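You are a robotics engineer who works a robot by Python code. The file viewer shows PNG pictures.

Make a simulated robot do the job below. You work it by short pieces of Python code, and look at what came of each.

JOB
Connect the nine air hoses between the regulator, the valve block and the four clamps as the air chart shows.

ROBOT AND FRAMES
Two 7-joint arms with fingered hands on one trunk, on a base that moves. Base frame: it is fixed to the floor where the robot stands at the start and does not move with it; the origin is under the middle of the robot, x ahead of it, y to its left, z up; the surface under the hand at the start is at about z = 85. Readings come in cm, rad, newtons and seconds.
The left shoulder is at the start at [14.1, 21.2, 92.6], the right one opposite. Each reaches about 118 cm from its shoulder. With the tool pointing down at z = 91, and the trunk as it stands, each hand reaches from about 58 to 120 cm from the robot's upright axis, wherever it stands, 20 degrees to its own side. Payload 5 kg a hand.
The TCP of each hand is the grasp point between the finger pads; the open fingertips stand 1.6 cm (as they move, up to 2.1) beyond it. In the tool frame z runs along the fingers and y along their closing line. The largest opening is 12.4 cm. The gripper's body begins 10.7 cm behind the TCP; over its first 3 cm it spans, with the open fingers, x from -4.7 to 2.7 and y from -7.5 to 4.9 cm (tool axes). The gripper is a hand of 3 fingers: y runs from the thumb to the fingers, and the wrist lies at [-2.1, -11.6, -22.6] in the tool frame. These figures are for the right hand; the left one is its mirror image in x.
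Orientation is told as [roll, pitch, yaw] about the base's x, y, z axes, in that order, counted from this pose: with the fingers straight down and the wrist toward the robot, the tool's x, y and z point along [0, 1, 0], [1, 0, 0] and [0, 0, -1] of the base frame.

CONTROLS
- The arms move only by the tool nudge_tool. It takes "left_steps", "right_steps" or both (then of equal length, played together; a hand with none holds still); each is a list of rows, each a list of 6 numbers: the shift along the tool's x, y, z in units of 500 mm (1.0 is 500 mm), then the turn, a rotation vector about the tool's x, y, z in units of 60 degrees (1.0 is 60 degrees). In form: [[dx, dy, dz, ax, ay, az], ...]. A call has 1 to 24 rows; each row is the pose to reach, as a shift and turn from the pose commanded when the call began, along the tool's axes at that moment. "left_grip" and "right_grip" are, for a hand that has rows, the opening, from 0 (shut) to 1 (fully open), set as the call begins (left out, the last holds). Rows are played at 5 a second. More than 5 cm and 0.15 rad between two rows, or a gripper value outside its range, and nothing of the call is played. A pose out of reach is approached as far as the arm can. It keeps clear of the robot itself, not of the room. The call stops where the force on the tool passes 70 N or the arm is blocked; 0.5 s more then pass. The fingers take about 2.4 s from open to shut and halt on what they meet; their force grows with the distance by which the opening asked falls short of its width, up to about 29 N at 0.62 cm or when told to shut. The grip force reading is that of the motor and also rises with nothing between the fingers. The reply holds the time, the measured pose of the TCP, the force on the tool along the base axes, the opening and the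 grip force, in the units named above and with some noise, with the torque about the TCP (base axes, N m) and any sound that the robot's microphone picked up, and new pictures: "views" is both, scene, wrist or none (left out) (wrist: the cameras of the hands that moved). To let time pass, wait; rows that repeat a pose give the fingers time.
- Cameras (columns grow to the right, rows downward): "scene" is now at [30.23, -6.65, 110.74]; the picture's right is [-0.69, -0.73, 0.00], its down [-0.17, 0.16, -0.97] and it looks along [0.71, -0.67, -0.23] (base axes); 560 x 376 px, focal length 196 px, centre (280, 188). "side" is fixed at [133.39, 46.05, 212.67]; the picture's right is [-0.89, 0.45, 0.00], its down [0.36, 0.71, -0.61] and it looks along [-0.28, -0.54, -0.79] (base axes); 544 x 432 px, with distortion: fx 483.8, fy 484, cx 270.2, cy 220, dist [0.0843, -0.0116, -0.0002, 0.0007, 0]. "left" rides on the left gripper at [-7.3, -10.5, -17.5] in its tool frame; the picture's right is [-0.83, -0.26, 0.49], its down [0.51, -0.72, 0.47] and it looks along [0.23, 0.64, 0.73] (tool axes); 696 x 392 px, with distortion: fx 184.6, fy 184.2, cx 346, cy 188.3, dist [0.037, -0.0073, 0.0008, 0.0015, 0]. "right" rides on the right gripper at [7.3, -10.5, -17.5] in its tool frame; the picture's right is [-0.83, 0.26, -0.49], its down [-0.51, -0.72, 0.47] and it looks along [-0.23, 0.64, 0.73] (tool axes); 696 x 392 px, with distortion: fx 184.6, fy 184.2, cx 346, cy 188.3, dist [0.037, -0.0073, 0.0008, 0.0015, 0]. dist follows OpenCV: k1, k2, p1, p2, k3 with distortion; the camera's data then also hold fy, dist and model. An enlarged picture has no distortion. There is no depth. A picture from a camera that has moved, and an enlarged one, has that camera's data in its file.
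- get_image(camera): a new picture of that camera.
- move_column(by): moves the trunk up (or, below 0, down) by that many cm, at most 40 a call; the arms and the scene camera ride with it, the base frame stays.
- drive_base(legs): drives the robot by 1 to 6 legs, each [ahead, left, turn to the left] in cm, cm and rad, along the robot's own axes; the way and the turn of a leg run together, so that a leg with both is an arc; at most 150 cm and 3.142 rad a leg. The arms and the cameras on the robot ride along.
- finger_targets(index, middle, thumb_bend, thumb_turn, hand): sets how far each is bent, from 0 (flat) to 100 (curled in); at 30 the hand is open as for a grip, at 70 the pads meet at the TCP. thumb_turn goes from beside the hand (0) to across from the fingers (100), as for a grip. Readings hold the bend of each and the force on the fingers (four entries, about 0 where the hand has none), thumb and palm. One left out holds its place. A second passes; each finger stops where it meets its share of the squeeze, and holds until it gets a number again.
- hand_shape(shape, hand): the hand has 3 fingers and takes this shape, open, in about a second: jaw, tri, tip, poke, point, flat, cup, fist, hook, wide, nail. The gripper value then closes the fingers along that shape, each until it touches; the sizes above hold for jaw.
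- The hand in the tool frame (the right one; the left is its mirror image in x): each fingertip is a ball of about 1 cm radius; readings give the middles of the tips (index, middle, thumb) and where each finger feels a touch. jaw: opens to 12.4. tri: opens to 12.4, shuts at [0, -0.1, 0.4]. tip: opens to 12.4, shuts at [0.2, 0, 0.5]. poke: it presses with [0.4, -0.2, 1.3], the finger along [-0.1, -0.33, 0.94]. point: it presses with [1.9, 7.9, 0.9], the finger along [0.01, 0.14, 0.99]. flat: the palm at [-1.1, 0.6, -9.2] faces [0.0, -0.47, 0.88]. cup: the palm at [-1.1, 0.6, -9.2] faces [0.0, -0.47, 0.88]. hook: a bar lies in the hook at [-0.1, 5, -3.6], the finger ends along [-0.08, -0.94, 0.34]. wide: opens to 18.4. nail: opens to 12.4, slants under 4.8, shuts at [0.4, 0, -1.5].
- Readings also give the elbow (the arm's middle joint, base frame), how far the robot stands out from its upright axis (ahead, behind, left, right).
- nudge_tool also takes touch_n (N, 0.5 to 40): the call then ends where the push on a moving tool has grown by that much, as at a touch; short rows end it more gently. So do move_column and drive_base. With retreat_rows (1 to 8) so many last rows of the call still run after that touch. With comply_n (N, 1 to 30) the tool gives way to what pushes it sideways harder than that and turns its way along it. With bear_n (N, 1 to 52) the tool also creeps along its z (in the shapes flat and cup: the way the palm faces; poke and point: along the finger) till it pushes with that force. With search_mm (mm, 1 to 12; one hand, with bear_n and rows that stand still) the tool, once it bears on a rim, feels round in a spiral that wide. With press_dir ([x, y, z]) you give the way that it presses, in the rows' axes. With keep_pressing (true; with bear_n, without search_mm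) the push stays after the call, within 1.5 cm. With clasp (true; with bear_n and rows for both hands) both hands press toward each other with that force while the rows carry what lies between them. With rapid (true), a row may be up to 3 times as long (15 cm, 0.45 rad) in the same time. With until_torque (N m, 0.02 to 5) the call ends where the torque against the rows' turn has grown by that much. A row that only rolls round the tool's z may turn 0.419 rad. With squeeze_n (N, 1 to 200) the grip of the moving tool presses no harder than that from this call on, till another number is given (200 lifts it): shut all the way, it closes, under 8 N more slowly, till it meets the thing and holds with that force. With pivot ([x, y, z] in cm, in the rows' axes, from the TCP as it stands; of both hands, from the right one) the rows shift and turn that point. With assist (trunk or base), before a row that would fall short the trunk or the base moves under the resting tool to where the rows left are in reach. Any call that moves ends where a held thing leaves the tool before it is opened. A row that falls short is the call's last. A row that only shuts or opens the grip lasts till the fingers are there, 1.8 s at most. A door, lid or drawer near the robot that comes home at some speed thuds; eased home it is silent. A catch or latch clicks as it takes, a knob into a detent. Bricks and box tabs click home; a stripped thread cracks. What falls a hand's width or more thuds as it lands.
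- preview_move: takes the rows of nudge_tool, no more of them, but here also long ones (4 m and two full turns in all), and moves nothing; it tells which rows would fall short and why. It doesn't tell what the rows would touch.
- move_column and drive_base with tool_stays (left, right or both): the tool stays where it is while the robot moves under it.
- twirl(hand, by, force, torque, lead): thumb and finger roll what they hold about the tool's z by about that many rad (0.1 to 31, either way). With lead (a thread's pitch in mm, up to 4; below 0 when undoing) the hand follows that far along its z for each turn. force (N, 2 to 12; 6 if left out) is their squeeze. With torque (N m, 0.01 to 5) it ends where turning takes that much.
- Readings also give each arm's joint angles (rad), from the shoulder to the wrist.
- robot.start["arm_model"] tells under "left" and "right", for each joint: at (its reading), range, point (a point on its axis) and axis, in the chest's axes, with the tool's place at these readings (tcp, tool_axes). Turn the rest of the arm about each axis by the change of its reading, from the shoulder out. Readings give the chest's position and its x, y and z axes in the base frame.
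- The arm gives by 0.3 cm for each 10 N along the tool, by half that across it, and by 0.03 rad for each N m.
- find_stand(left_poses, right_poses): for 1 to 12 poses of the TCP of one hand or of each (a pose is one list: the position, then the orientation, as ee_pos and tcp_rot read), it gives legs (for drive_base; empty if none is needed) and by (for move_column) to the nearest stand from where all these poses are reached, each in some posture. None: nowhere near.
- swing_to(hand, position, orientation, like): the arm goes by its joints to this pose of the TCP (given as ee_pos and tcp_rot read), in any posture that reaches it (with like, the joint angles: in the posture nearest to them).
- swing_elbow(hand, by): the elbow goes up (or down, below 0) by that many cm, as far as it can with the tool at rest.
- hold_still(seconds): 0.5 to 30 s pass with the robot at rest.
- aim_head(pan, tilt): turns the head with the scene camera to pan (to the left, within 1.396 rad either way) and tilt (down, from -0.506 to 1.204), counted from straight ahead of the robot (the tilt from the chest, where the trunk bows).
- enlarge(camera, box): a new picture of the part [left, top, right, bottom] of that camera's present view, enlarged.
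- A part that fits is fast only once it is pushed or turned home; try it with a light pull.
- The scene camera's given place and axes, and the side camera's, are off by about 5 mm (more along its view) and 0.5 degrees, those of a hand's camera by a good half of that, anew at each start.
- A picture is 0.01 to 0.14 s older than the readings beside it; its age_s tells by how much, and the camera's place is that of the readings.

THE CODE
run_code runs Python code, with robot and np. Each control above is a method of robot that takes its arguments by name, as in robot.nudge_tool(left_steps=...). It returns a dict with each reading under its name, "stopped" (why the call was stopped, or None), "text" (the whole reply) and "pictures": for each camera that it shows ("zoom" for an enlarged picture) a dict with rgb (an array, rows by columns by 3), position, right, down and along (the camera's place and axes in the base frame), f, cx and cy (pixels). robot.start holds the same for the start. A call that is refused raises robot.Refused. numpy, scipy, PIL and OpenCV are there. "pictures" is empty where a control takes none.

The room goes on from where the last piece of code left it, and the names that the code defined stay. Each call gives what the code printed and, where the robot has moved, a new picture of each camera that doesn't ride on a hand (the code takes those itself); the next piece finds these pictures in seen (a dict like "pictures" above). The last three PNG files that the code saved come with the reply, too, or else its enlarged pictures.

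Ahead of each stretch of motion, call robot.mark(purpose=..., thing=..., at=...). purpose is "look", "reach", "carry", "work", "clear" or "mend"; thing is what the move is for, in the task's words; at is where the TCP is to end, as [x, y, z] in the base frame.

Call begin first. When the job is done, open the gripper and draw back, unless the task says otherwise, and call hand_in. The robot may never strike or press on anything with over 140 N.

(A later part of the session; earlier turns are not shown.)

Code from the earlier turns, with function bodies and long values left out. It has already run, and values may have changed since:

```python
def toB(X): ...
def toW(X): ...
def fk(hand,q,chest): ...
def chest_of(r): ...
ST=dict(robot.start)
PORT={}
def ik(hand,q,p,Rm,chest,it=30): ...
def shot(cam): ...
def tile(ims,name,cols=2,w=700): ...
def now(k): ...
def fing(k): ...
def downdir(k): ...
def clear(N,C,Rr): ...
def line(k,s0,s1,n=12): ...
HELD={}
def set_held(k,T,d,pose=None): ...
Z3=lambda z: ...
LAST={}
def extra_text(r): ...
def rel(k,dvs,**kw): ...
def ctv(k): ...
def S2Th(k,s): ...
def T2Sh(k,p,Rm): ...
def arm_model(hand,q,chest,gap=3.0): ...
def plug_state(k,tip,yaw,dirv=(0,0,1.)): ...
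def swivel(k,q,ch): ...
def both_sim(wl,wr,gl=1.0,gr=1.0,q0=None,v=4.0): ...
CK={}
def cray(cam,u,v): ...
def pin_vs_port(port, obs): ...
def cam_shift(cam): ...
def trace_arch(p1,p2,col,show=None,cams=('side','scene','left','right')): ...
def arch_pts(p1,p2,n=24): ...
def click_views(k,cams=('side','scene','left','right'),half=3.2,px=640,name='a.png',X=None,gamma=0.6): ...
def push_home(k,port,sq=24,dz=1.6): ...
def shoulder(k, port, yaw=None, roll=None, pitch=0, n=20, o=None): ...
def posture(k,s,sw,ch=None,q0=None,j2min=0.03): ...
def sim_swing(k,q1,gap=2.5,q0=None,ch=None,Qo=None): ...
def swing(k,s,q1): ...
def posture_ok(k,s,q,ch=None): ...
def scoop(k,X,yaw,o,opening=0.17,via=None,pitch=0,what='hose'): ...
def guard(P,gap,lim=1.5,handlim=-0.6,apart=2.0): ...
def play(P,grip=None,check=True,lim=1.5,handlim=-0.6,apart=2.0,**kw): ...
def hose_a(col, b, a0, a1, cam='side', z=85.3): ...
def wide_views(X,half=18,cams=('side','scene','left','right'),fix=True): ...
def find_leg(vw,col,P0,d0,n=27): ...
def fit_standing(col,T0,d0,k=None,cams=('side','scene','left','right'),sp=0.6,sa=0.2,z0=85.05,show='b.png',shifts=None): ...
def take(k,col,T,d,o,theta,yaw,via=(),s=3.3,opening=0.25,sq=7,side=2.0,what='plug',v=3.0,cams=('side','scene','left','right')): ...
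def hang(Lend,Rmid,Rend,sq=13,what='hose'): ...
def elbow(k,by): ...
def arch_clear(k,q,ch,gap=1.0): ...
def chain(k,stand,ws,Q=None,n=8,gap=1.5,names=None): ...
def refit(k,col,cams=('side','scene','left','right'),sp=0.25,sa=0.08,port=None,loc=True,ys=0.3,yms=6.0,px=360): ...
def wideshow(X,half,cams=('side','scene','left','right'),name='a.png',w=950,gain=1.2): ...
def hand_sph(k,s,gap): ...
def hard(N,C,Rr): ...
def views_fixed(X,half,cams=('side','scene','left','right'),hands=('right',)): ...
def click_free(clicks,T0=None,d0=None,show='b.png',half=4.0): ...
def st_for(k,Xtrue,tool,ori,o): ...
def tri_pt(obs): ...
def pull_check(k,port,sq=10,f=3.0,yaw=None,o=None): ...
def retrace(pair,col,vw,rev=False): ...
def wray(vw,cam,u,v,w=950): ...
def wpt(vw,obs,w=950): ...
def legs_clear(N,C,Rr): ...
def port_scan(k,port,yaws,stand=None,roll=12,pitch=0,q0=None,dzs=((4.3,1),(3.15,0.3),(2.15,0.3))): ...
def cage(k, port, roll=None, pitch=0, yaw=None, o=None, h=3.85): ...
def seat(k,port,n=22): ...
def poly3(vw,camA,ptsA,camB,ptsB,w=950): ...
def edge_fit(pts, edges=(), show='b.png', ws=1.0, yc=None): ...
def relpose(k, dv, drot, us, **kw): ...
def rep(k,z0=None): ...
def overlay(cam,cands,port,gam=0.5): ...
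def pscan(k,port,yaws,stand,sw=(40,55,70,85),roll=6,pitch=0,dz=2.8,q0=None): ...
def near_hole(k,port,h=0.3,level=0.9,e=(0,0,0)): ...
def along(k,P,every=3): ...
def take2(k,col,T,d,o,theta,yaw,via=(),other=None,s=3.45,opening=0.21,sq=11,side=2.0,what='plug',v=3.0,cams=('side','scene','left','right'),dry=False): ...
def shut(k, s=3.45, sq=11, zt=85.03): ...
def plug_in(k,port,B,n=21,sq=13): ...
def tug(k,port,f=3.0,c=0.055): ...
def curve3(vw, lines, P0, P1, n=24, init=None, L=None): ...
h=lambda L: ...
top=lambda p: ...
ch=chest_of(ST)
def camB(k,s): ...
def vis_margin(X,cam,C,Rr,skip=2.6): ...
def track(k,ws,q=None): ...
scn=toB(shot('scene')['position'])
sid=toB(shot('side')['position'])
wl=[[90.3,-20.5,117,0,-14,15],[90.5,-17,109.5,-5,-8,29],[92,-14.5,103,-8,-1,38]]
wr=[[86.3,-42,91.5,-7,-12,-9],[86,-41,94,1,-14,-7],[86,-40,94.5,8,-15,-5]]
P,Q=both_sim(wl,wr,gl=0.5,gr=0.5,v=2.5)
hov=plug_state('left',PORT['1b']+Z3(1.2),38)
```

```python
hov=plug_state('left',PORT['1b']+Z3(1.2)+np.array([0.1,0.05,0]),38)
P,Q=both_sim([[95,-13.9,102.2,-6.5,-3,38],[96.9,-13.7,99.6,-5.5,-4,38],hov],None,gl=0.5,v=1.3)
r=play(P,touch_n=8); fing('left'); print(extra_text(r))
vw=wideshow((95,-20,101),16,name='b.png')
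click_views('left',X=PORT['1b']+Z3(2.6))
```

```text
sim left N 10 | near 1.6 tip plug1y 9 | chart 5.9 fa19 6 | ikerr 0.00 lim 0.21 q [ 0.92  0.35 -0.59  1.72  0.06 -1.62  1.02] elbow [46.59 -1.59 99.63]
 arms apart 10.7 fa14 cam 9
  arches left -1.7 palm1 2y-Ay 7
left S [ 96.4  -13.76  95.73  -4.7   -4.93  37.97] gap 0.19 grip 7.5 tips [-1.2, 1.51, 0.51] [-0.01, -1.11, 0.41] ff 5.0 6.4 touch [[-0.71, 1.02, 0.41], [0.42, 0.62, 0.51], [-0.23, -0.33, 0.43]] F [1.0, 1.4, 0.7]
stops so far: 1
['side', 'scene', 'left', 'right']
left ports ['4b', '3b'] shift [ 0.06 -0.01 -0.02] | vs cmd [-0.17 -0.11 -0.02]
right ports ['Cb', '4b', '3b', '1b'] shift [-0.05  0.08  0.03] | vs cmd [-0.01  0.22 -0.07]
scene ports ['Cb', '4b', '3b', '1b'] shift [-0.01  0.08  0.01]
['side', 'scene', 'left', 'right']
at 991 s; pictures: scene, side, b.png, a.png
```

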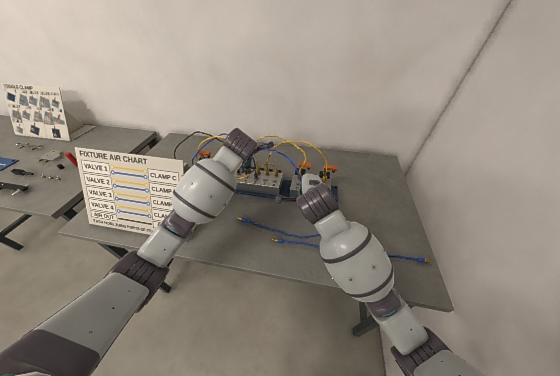

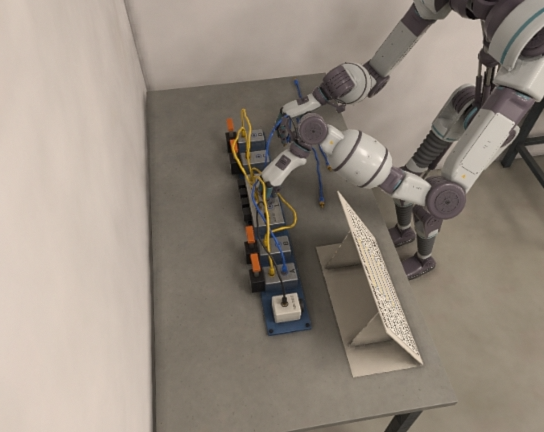

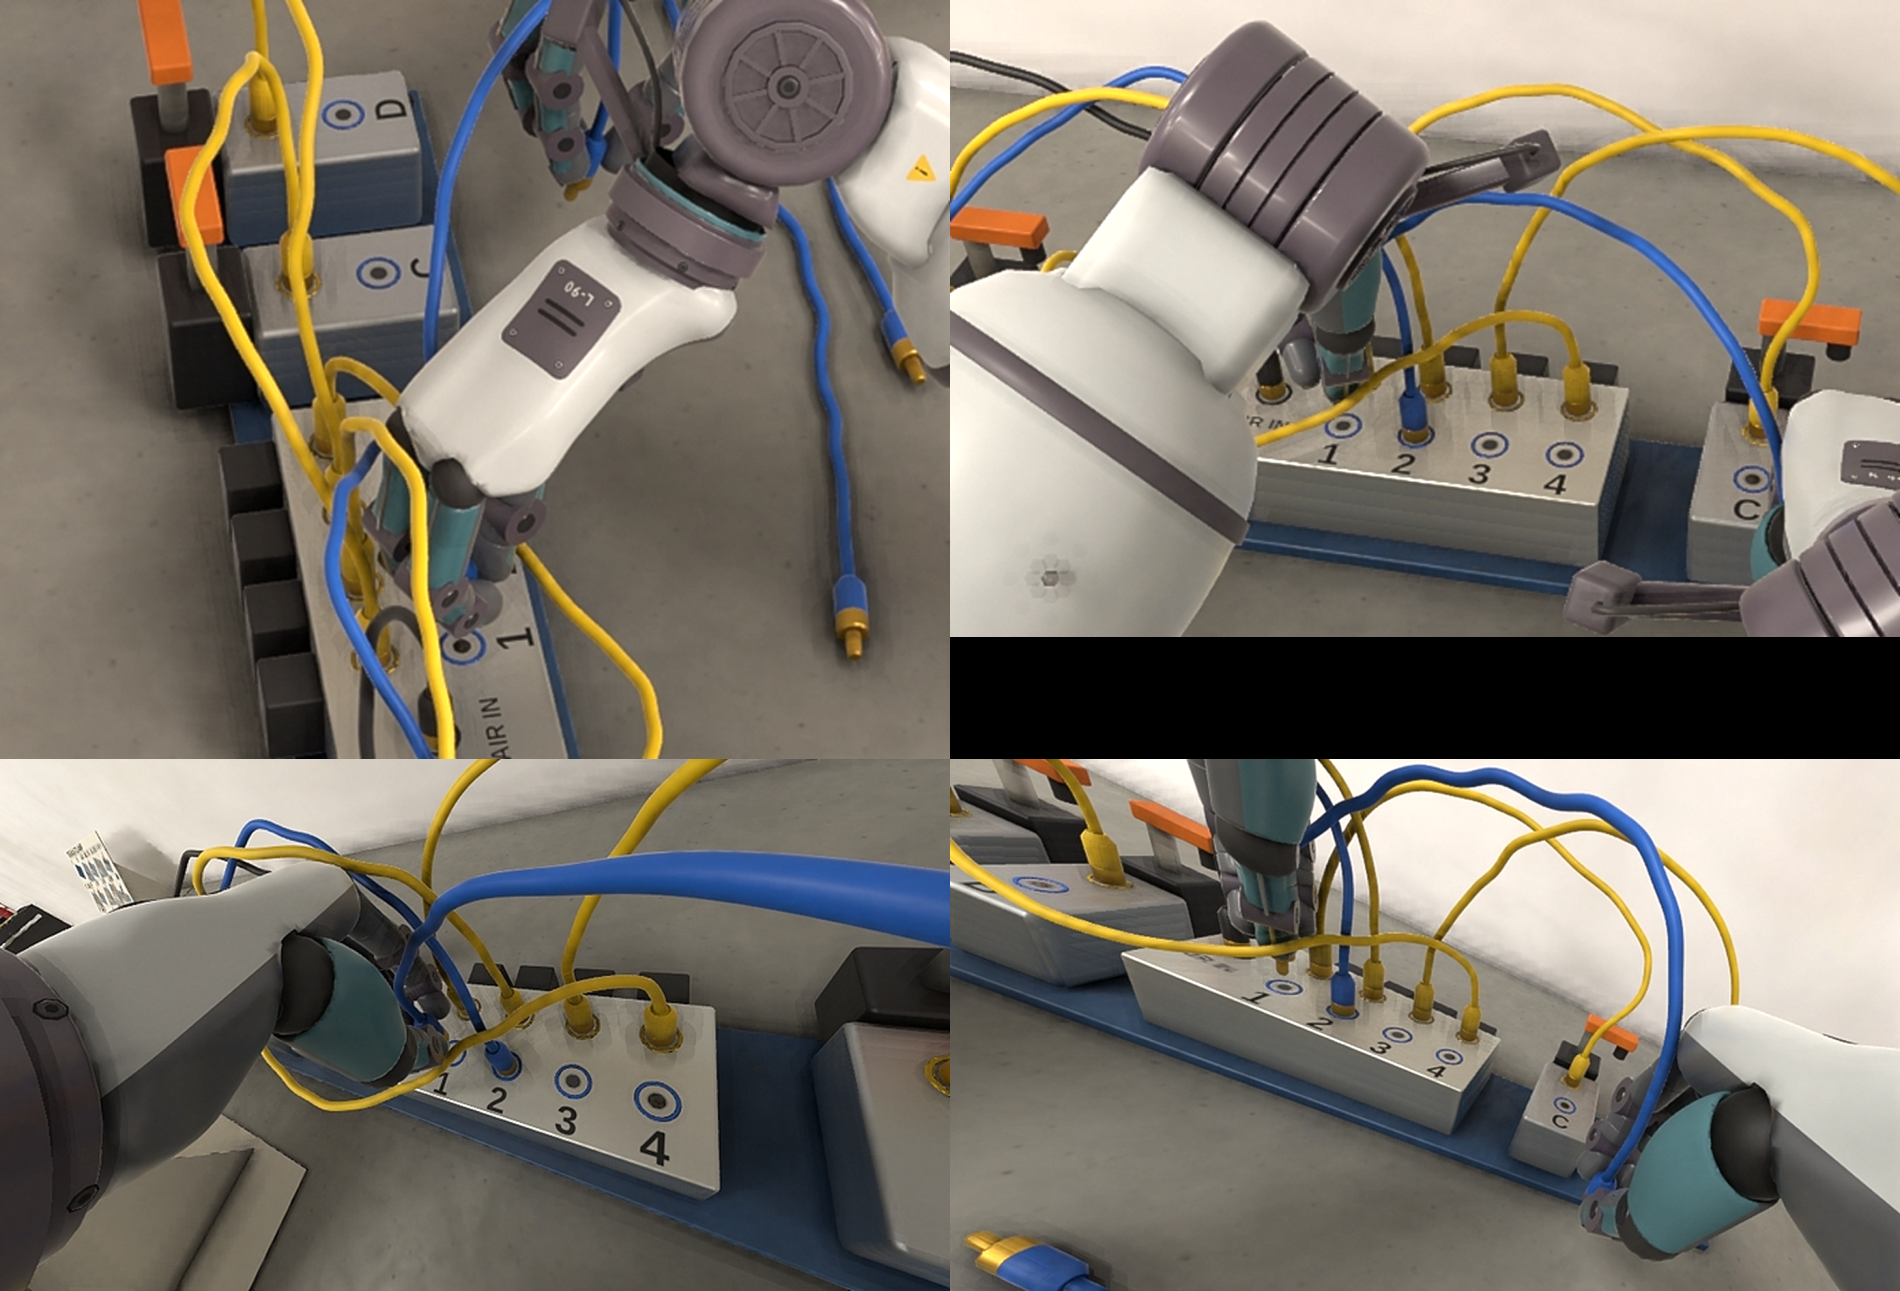

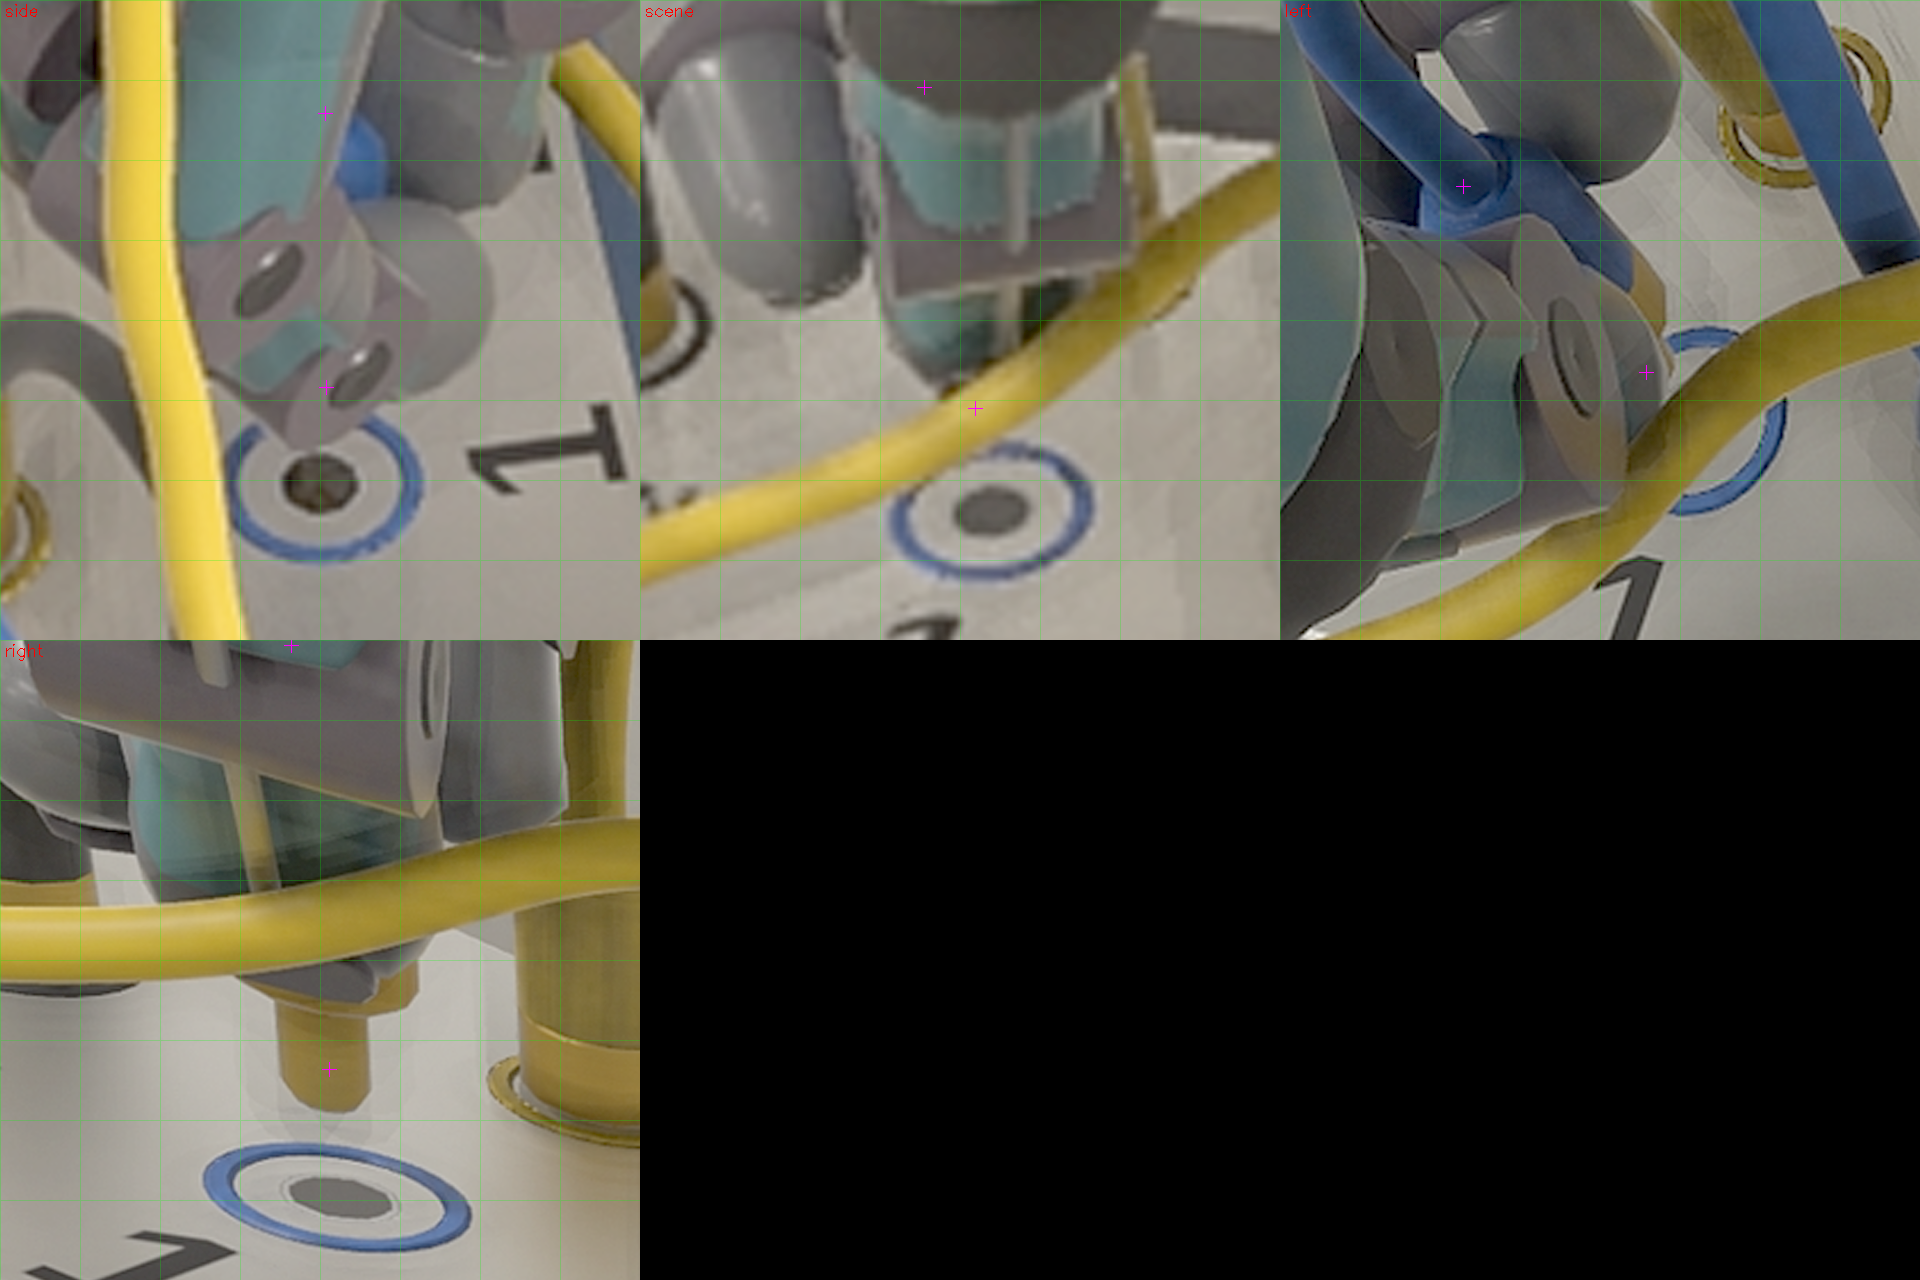

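```python
B=pin_vs_port('1b',[('right',(326,436),(340,557)),('left',(364,366),(420,421))])
T,d=edge_fit([('right',0.33,326,436),('left',4.5,187,165),('left',0.33,364,366)],[('right',0.8,418,345,None),('left',0.8,386,305,None),('side',0.76,388,165,None)],ws=0.3)
print(T+0.33*d-PORT['1b'])
```

```text
right port off [-2. -0.]
   left port off [0. 0.]
ball - port [0.05 0.09 1.32] miss [0.02, 0.02]
left tip [ 96.56 -13.69  92.29] dir [ 0.06 -0.01  1.  ] elev 86.7 az -9.4 | in hand: theta 82.8 yawmis 7.2 pinch at 3.48 offset [-0.05  0.43  0.06] | sd [0.06 0.08 0.12] chi 20.6
[-0.1   0.06  1.48]
at 991 s; pictures: b.png
```

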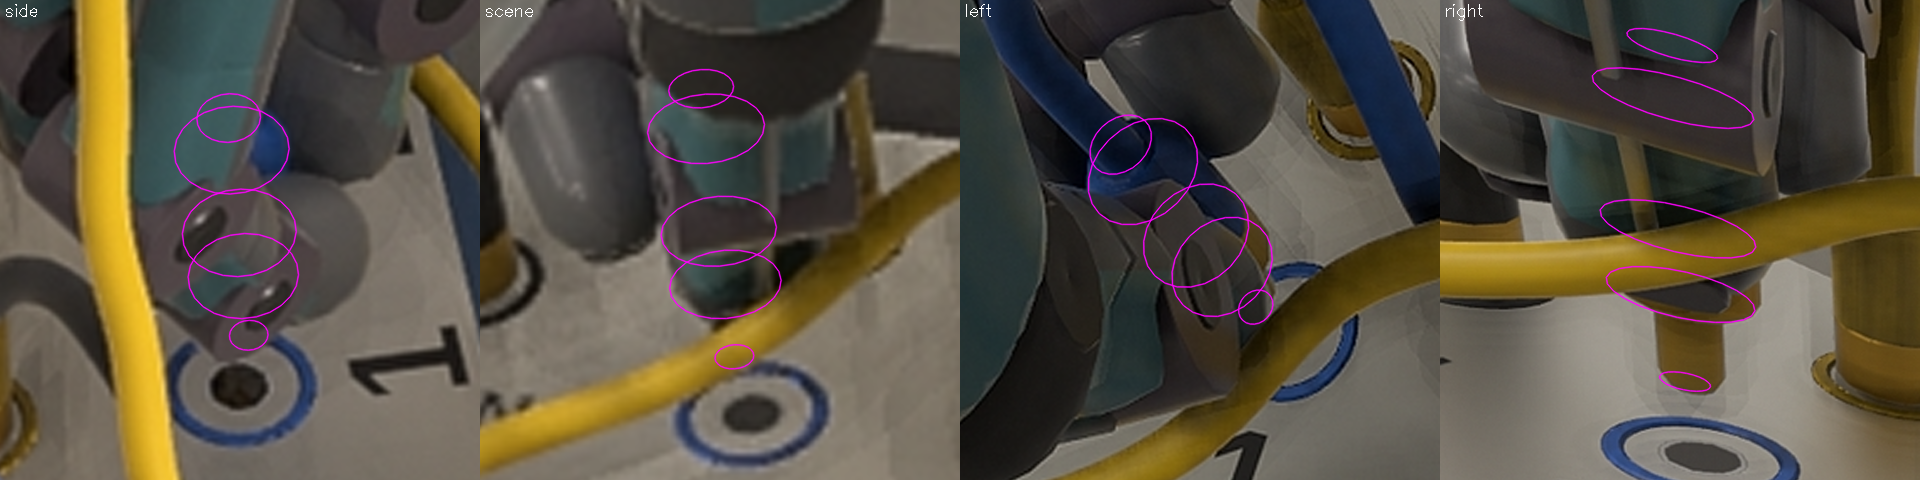

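```python
B=PORT['1b']+np.array([0.0,0.08,1.38]); d=np.array([0.04,0,1.]); d/=np.linalg.norm(d); pose=CK['pose']
LAST['left']=(B-0.33*d,d,pose); set_held('left',B-0.33*d,d,pose)
near_hole('left','1b',h=0.2,level=0.6)
click_views('left',X=PORT['1b']+Z3(1),half=2)
```

```text
left S [ 96.32 -13.94  94.83  -5.79  -5.56  37.97] gap 0.19 grip 7.6 tips [-1.2, 1.51, 0.51] [-0.01, -1.11, 0.41] ff 5.1 6.5 touch [[-0.67, 0.97, 0.38], [0.5, 0.57, 0.46], [-0.24, -0.32, 0.38]] F [-0.3, -0.3, 0.1]
left ports ['4b', '3b'] shift [ 0.07  0.05 -0.  ] | vs cmd [-0.21 -0.16 -0.15]
right ports ['Cb', '4b', '3b'] shift [-0.06  0.09  0.02] | vs cmd [-0.01  0.2  -0.08]
scene ports ['Cb', '4b', '3b'] shift [-0.    0.08  0.01]
['side', 'scene', 'left', 'right']
at 993 s; pictures: scene, side, a.png
```

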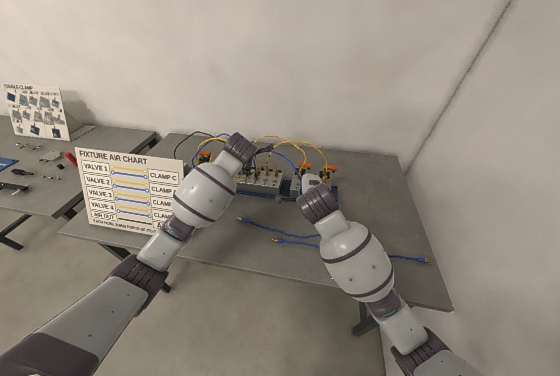

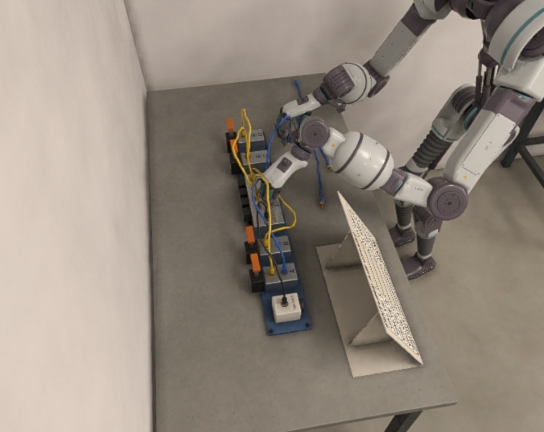

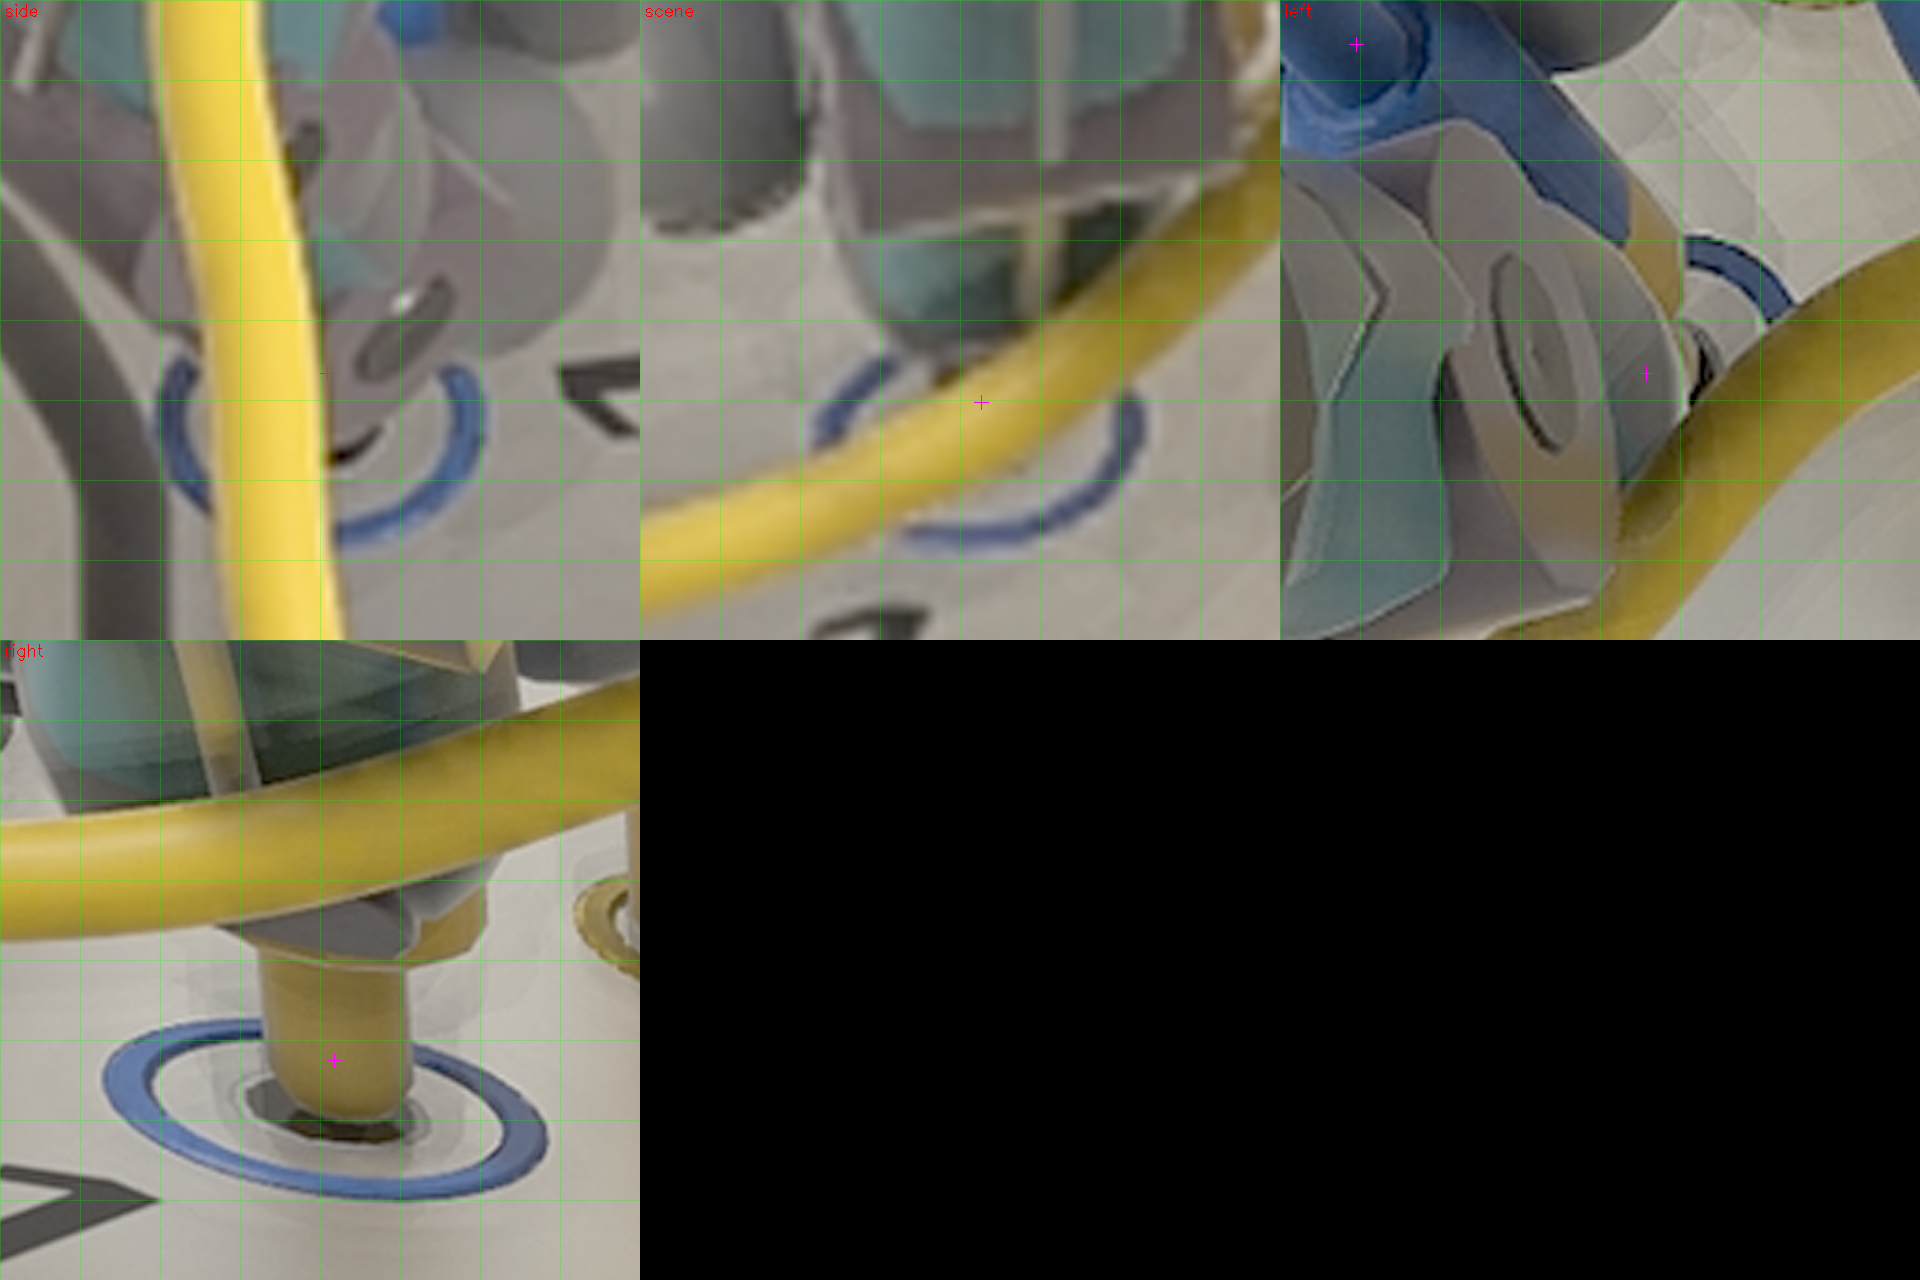

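```python
B=pin_vs_port('1b',[('right',(341,426),(331,468)),('left',(368,366),None)])
def plug_in(k,port,B,n=23,sq=13,rows=8):
    e=B-PORT[port]; z0=now(k)[2]; h=max(0.05,e[2]-0.33); dv=np.r_[-e[:2],0]
    if np.linalg.norm(dv)>0.45: print('too far off'); return False
    first=[dv] if np.linalg.norm(dv)>0.08 else []
    r=rel(k,first+[dv+Z3(-x) for x in (0.5*h,h,h+0.25,h+0.5,h+0.75,h+1.0)],touch_n=5); rep(k,z0); dep=z0-now(k)[2]-h; print('depth %.2f'%dep)
    if dep<0.3: return False
    robot.mark(purpose='work',thing='press the plug home in port '+port,at=toW(PORT[port]+Z3(2.4)).tolist())
    r=relpose(k,[0,0,0],[0,0,0],(1,)*rows,bear_n=n,press_dir=downdir(k),squeeze_n=sq,**{k+'_grip':0.0}); rep(k,z0)
    return 'snap' in r['text']
if np.linalg.norm((B-PORT['1b'])[:2])<0.22:
    ok=plug_in('left','1b',B,sq=13); print(ok)
```

```text
right port off [-3.  2.]
ball - port [ 0.01 -0.06  0.33] miss [0.02, 0.02]
  > stops so far: 1 | stopped in row 6 (left hand): the force on the tool changed by as much as was asked; the commanded pose now lies on the row's line, as far along as the tool got
left S [ 96.42 -13.93  94.17  -5.61  -5.33  37.86] gap 0.0 grip 10.7 tips [-1.23, 1.56, 0.59] [-0.06, -0.94, 0.25] ff 7.6 8.7 touch [[-0.78, 1.03, 0.55], [0.55, 0.62, 0.41], [-0.16, -0.25, 0.51]] F [-0.2, 0.8, -1.4]
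   sank 0.66 F [-0.43  0.71 -1.4 ] M [-0.06  0.05  0.03] [7.6, 5.5, 0.1, 0.1, 8.7, 0.0] [[-1.23, 1.56, 0.59], [1.3, 0.57, 0.41], [-0.06, -0.94, 0.25]]
depth 0.61
  > stops so far: 1
left S [ 96.35 -14.09  92.98  -6.02  -5.96  38.03] gap 0.12 grip 12.6 tips [-1.31, 1.41, 0.5] [0.1, -0.59, 0.3] ff 11.8 14.6 touch [[-0.69, 1.15, 0.48], [0.64, 0.68, 0.1], [-0.03, 0.0, 0.35]] F [-2.9, -0.93, 12.88]
   sank 1.85 F [-2.5  -1.74 12.88] M [ 0.02 -0.13 -0.03] [11.8, 10.3, 0.0, 0.0, 14.6, 0.0] [[-1.31, 1.41, 0.5], [1.43, 0.2, 0.21], [0.1, -0.59, 0.3]]
False
at 996 s; pictures: scene, side
```

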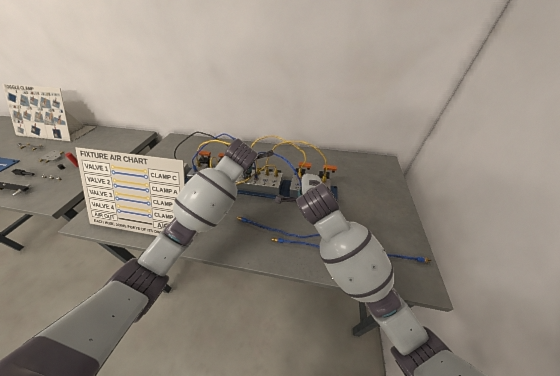

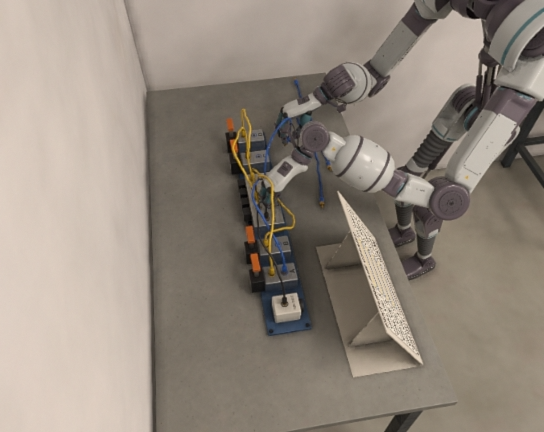

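```python
click_views('left',X=PORT['1b']+Z3(1.5),half=2.6)
ims=[]
for c in ('side','left','right'): ims+=overlay(c,[(PORT['1b']-Z3(0.9),(0,0,1))],'1b')
tile(ims,'b.png',cols=3,w=640)
```

```text
left ports ['4b', '3b'] shift [-0.07 -0.04 -0.04] | vs cmd [-0.08 -0.04 -0.07]
right ports ['Cb', '4b', '3b'] shift [-0.15  0.04 -0.03] | vs cmd [-0.19  0.11 -0.06]
scene ports ['Cb', '4b', '3b'] shift [-0.02  0.08  0.01]
['side', 'scene', 'left', 'right']
at 996 s; pictures: a.png, b.png
```

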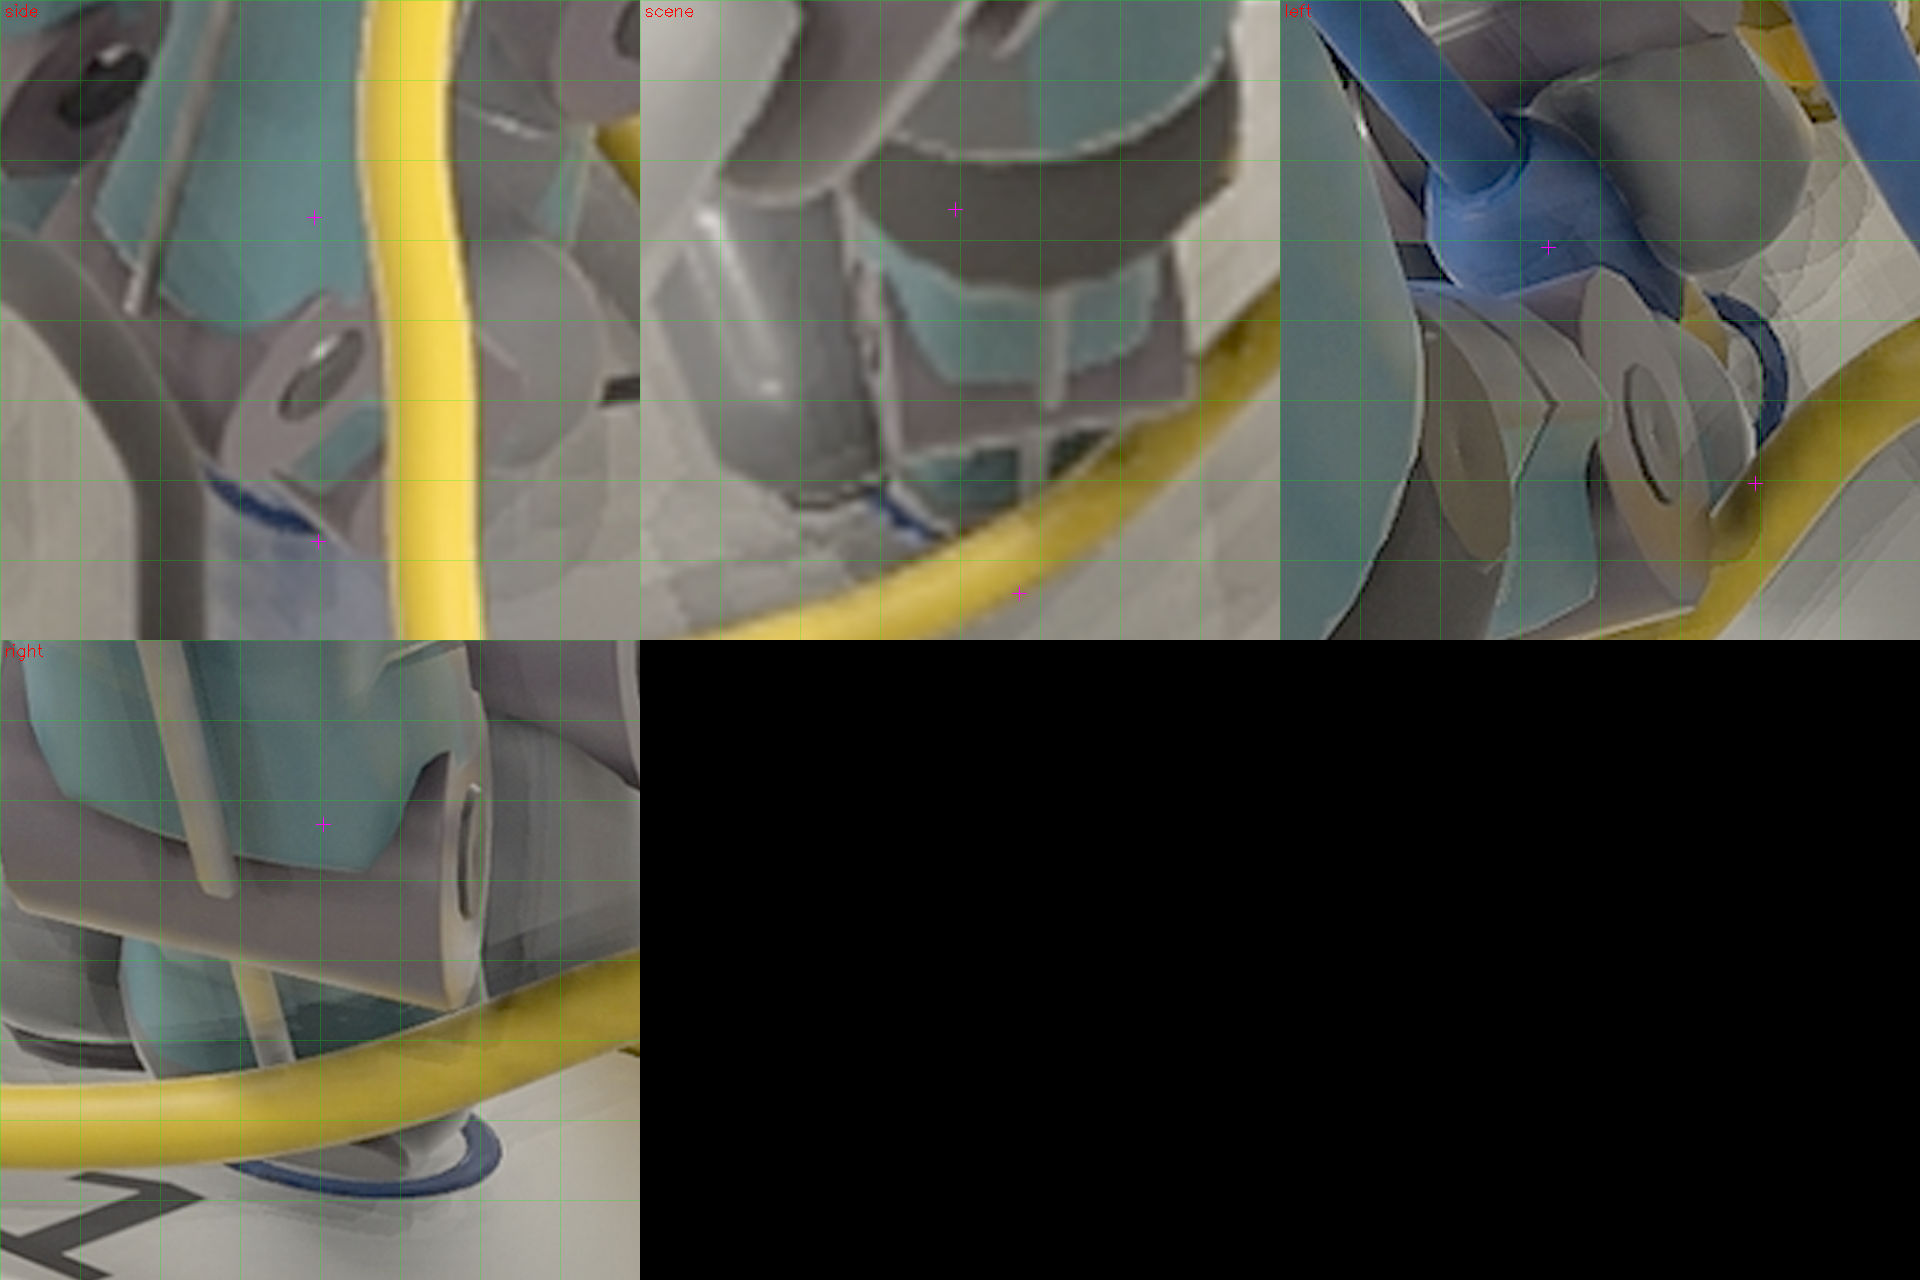

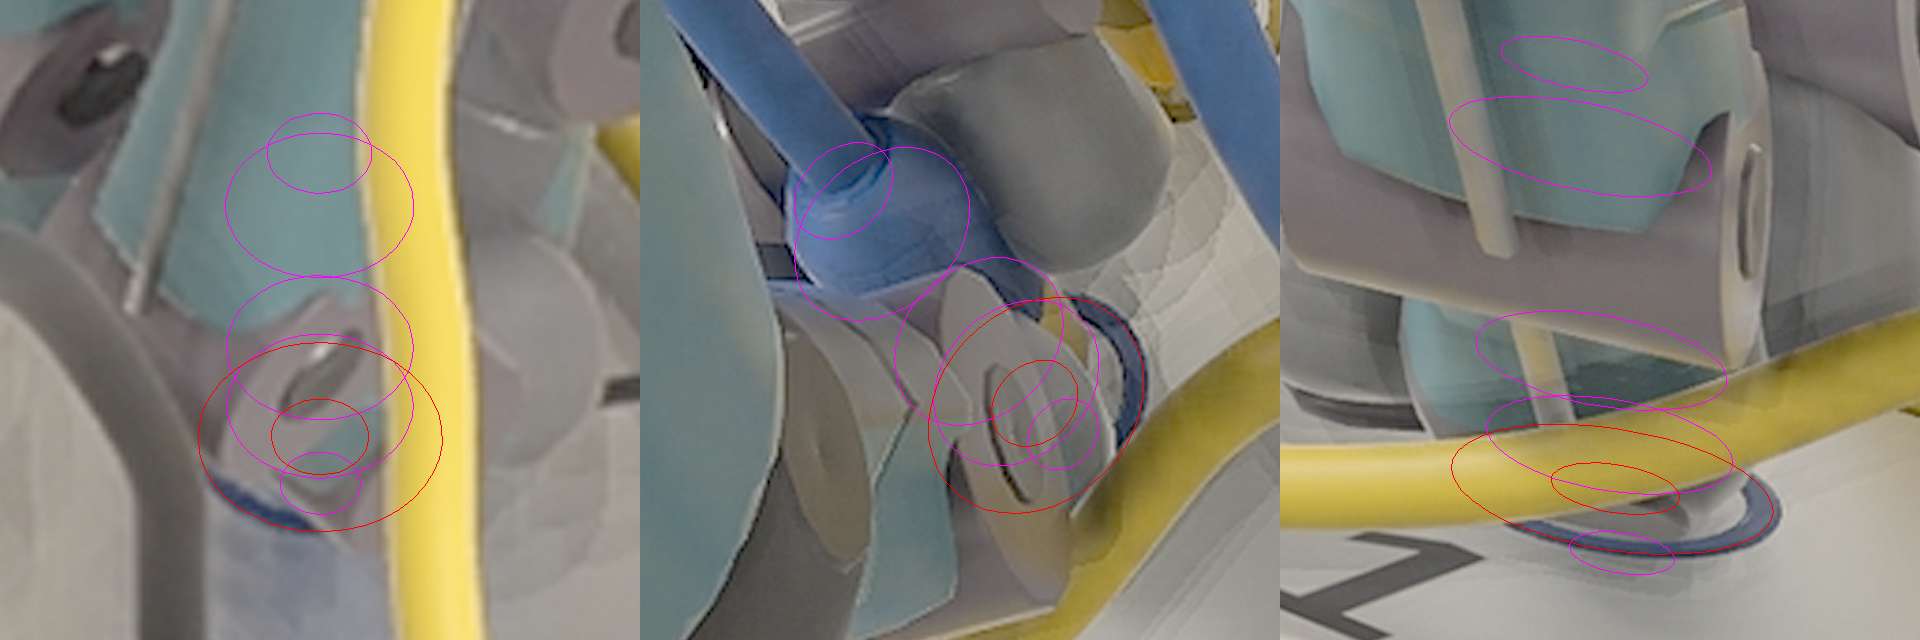

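```python
robot.mark(purpose='mend',thing='regrip the blue plug in valve port 1 higher up',at=toW(PORT['1b']+Z3(3.85)).tolist())
z0=now('left')[2]
r=rel('left',[np.array([-0.12,-0.1,0.3]),np.array([-0.15,-0.12,0.45])]); rep('left',z0)
ok=cage('left','1b',roll=-5,pitch=-3,o=np.array([-0.05,-0.04,-0.04])); print(ok)
click_views('left',X=PORT['1b']+Z3(2),half=2.8)
```

```text
> stops so far: 1
left S [ 96.33 -14.11  93.01  -5.96  -6.02  38.03] gap 0.11 grip 12.6 tips [-1.31, 1.41, 0.5] [0.1, -0.59, 0.3] ff 11.2 12.0 touch [[-0.72, 1.23, 0.5], [0.59, 0.79, 0.08], [-0.03, 0.02, 0.32]] F [-3.2, -1.4, 9.8]
   sank -0.03 F [-2.65 -2.28  9.8 ] M [-0.04 -0.07 -0.08] [11.2, 9.0, 0.0, 0.0, 12.0, 0.0] [[-1.31, 1.41, 0.5], [1.43, 0.2, 0.21], [0.1, -0.59, 0.3]]
left S [ 96.77 -13.61  94.4   -4.81  -2.86  38.32] gap 0.94 grip 0.0 tips [-1.18, 1.46, 0.5] [-0.02, -1.62, 0.43] ff 0.1 0.6 touch [None, None, [-0.16, -0.65, 0.51]] F [-0.6, -0.1, 1.5]
  > stops so far: 1
left S [ 96.85 -13.62  94.27  -4.81  -2.75  38.32] gap 0.43 grip 10.5 tips [-1.37, 0.86, 0.47] [0.0, -1.5, 0.27] ff 4.5 8.0 touch [[-0.72, 0.41, 0.44], [0.52, 0.49, 0.44], [-0.04, -0.67, 0.37]] F [-0.12, 0.13, 0.32]
[4.5, 2.9, 0.1, 0.0, 8.0, 0.1] [[-1.37, 0.86, 0.47], [1.34, 0.68, 0.42], [0.0, -1.5, 0.27]] true z 3.1
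True
left ports ['4b', '3b'] shift [-0.02  0.03 -0.03] | vs cmd [-0.03 -0.07 -0.74]
right ports ['Cb', '4b', '3b'] shift [-0.08  0.19 -0.04] | vs cmd [-0.03  0.18 -0.04]
scene ports ['Cb', '4b', '3b'] shift [-0.02  0.07  0.01]
['side', 'scene', 'left', 'right']
at 1000 s; pictures: scene, side, a.png
```

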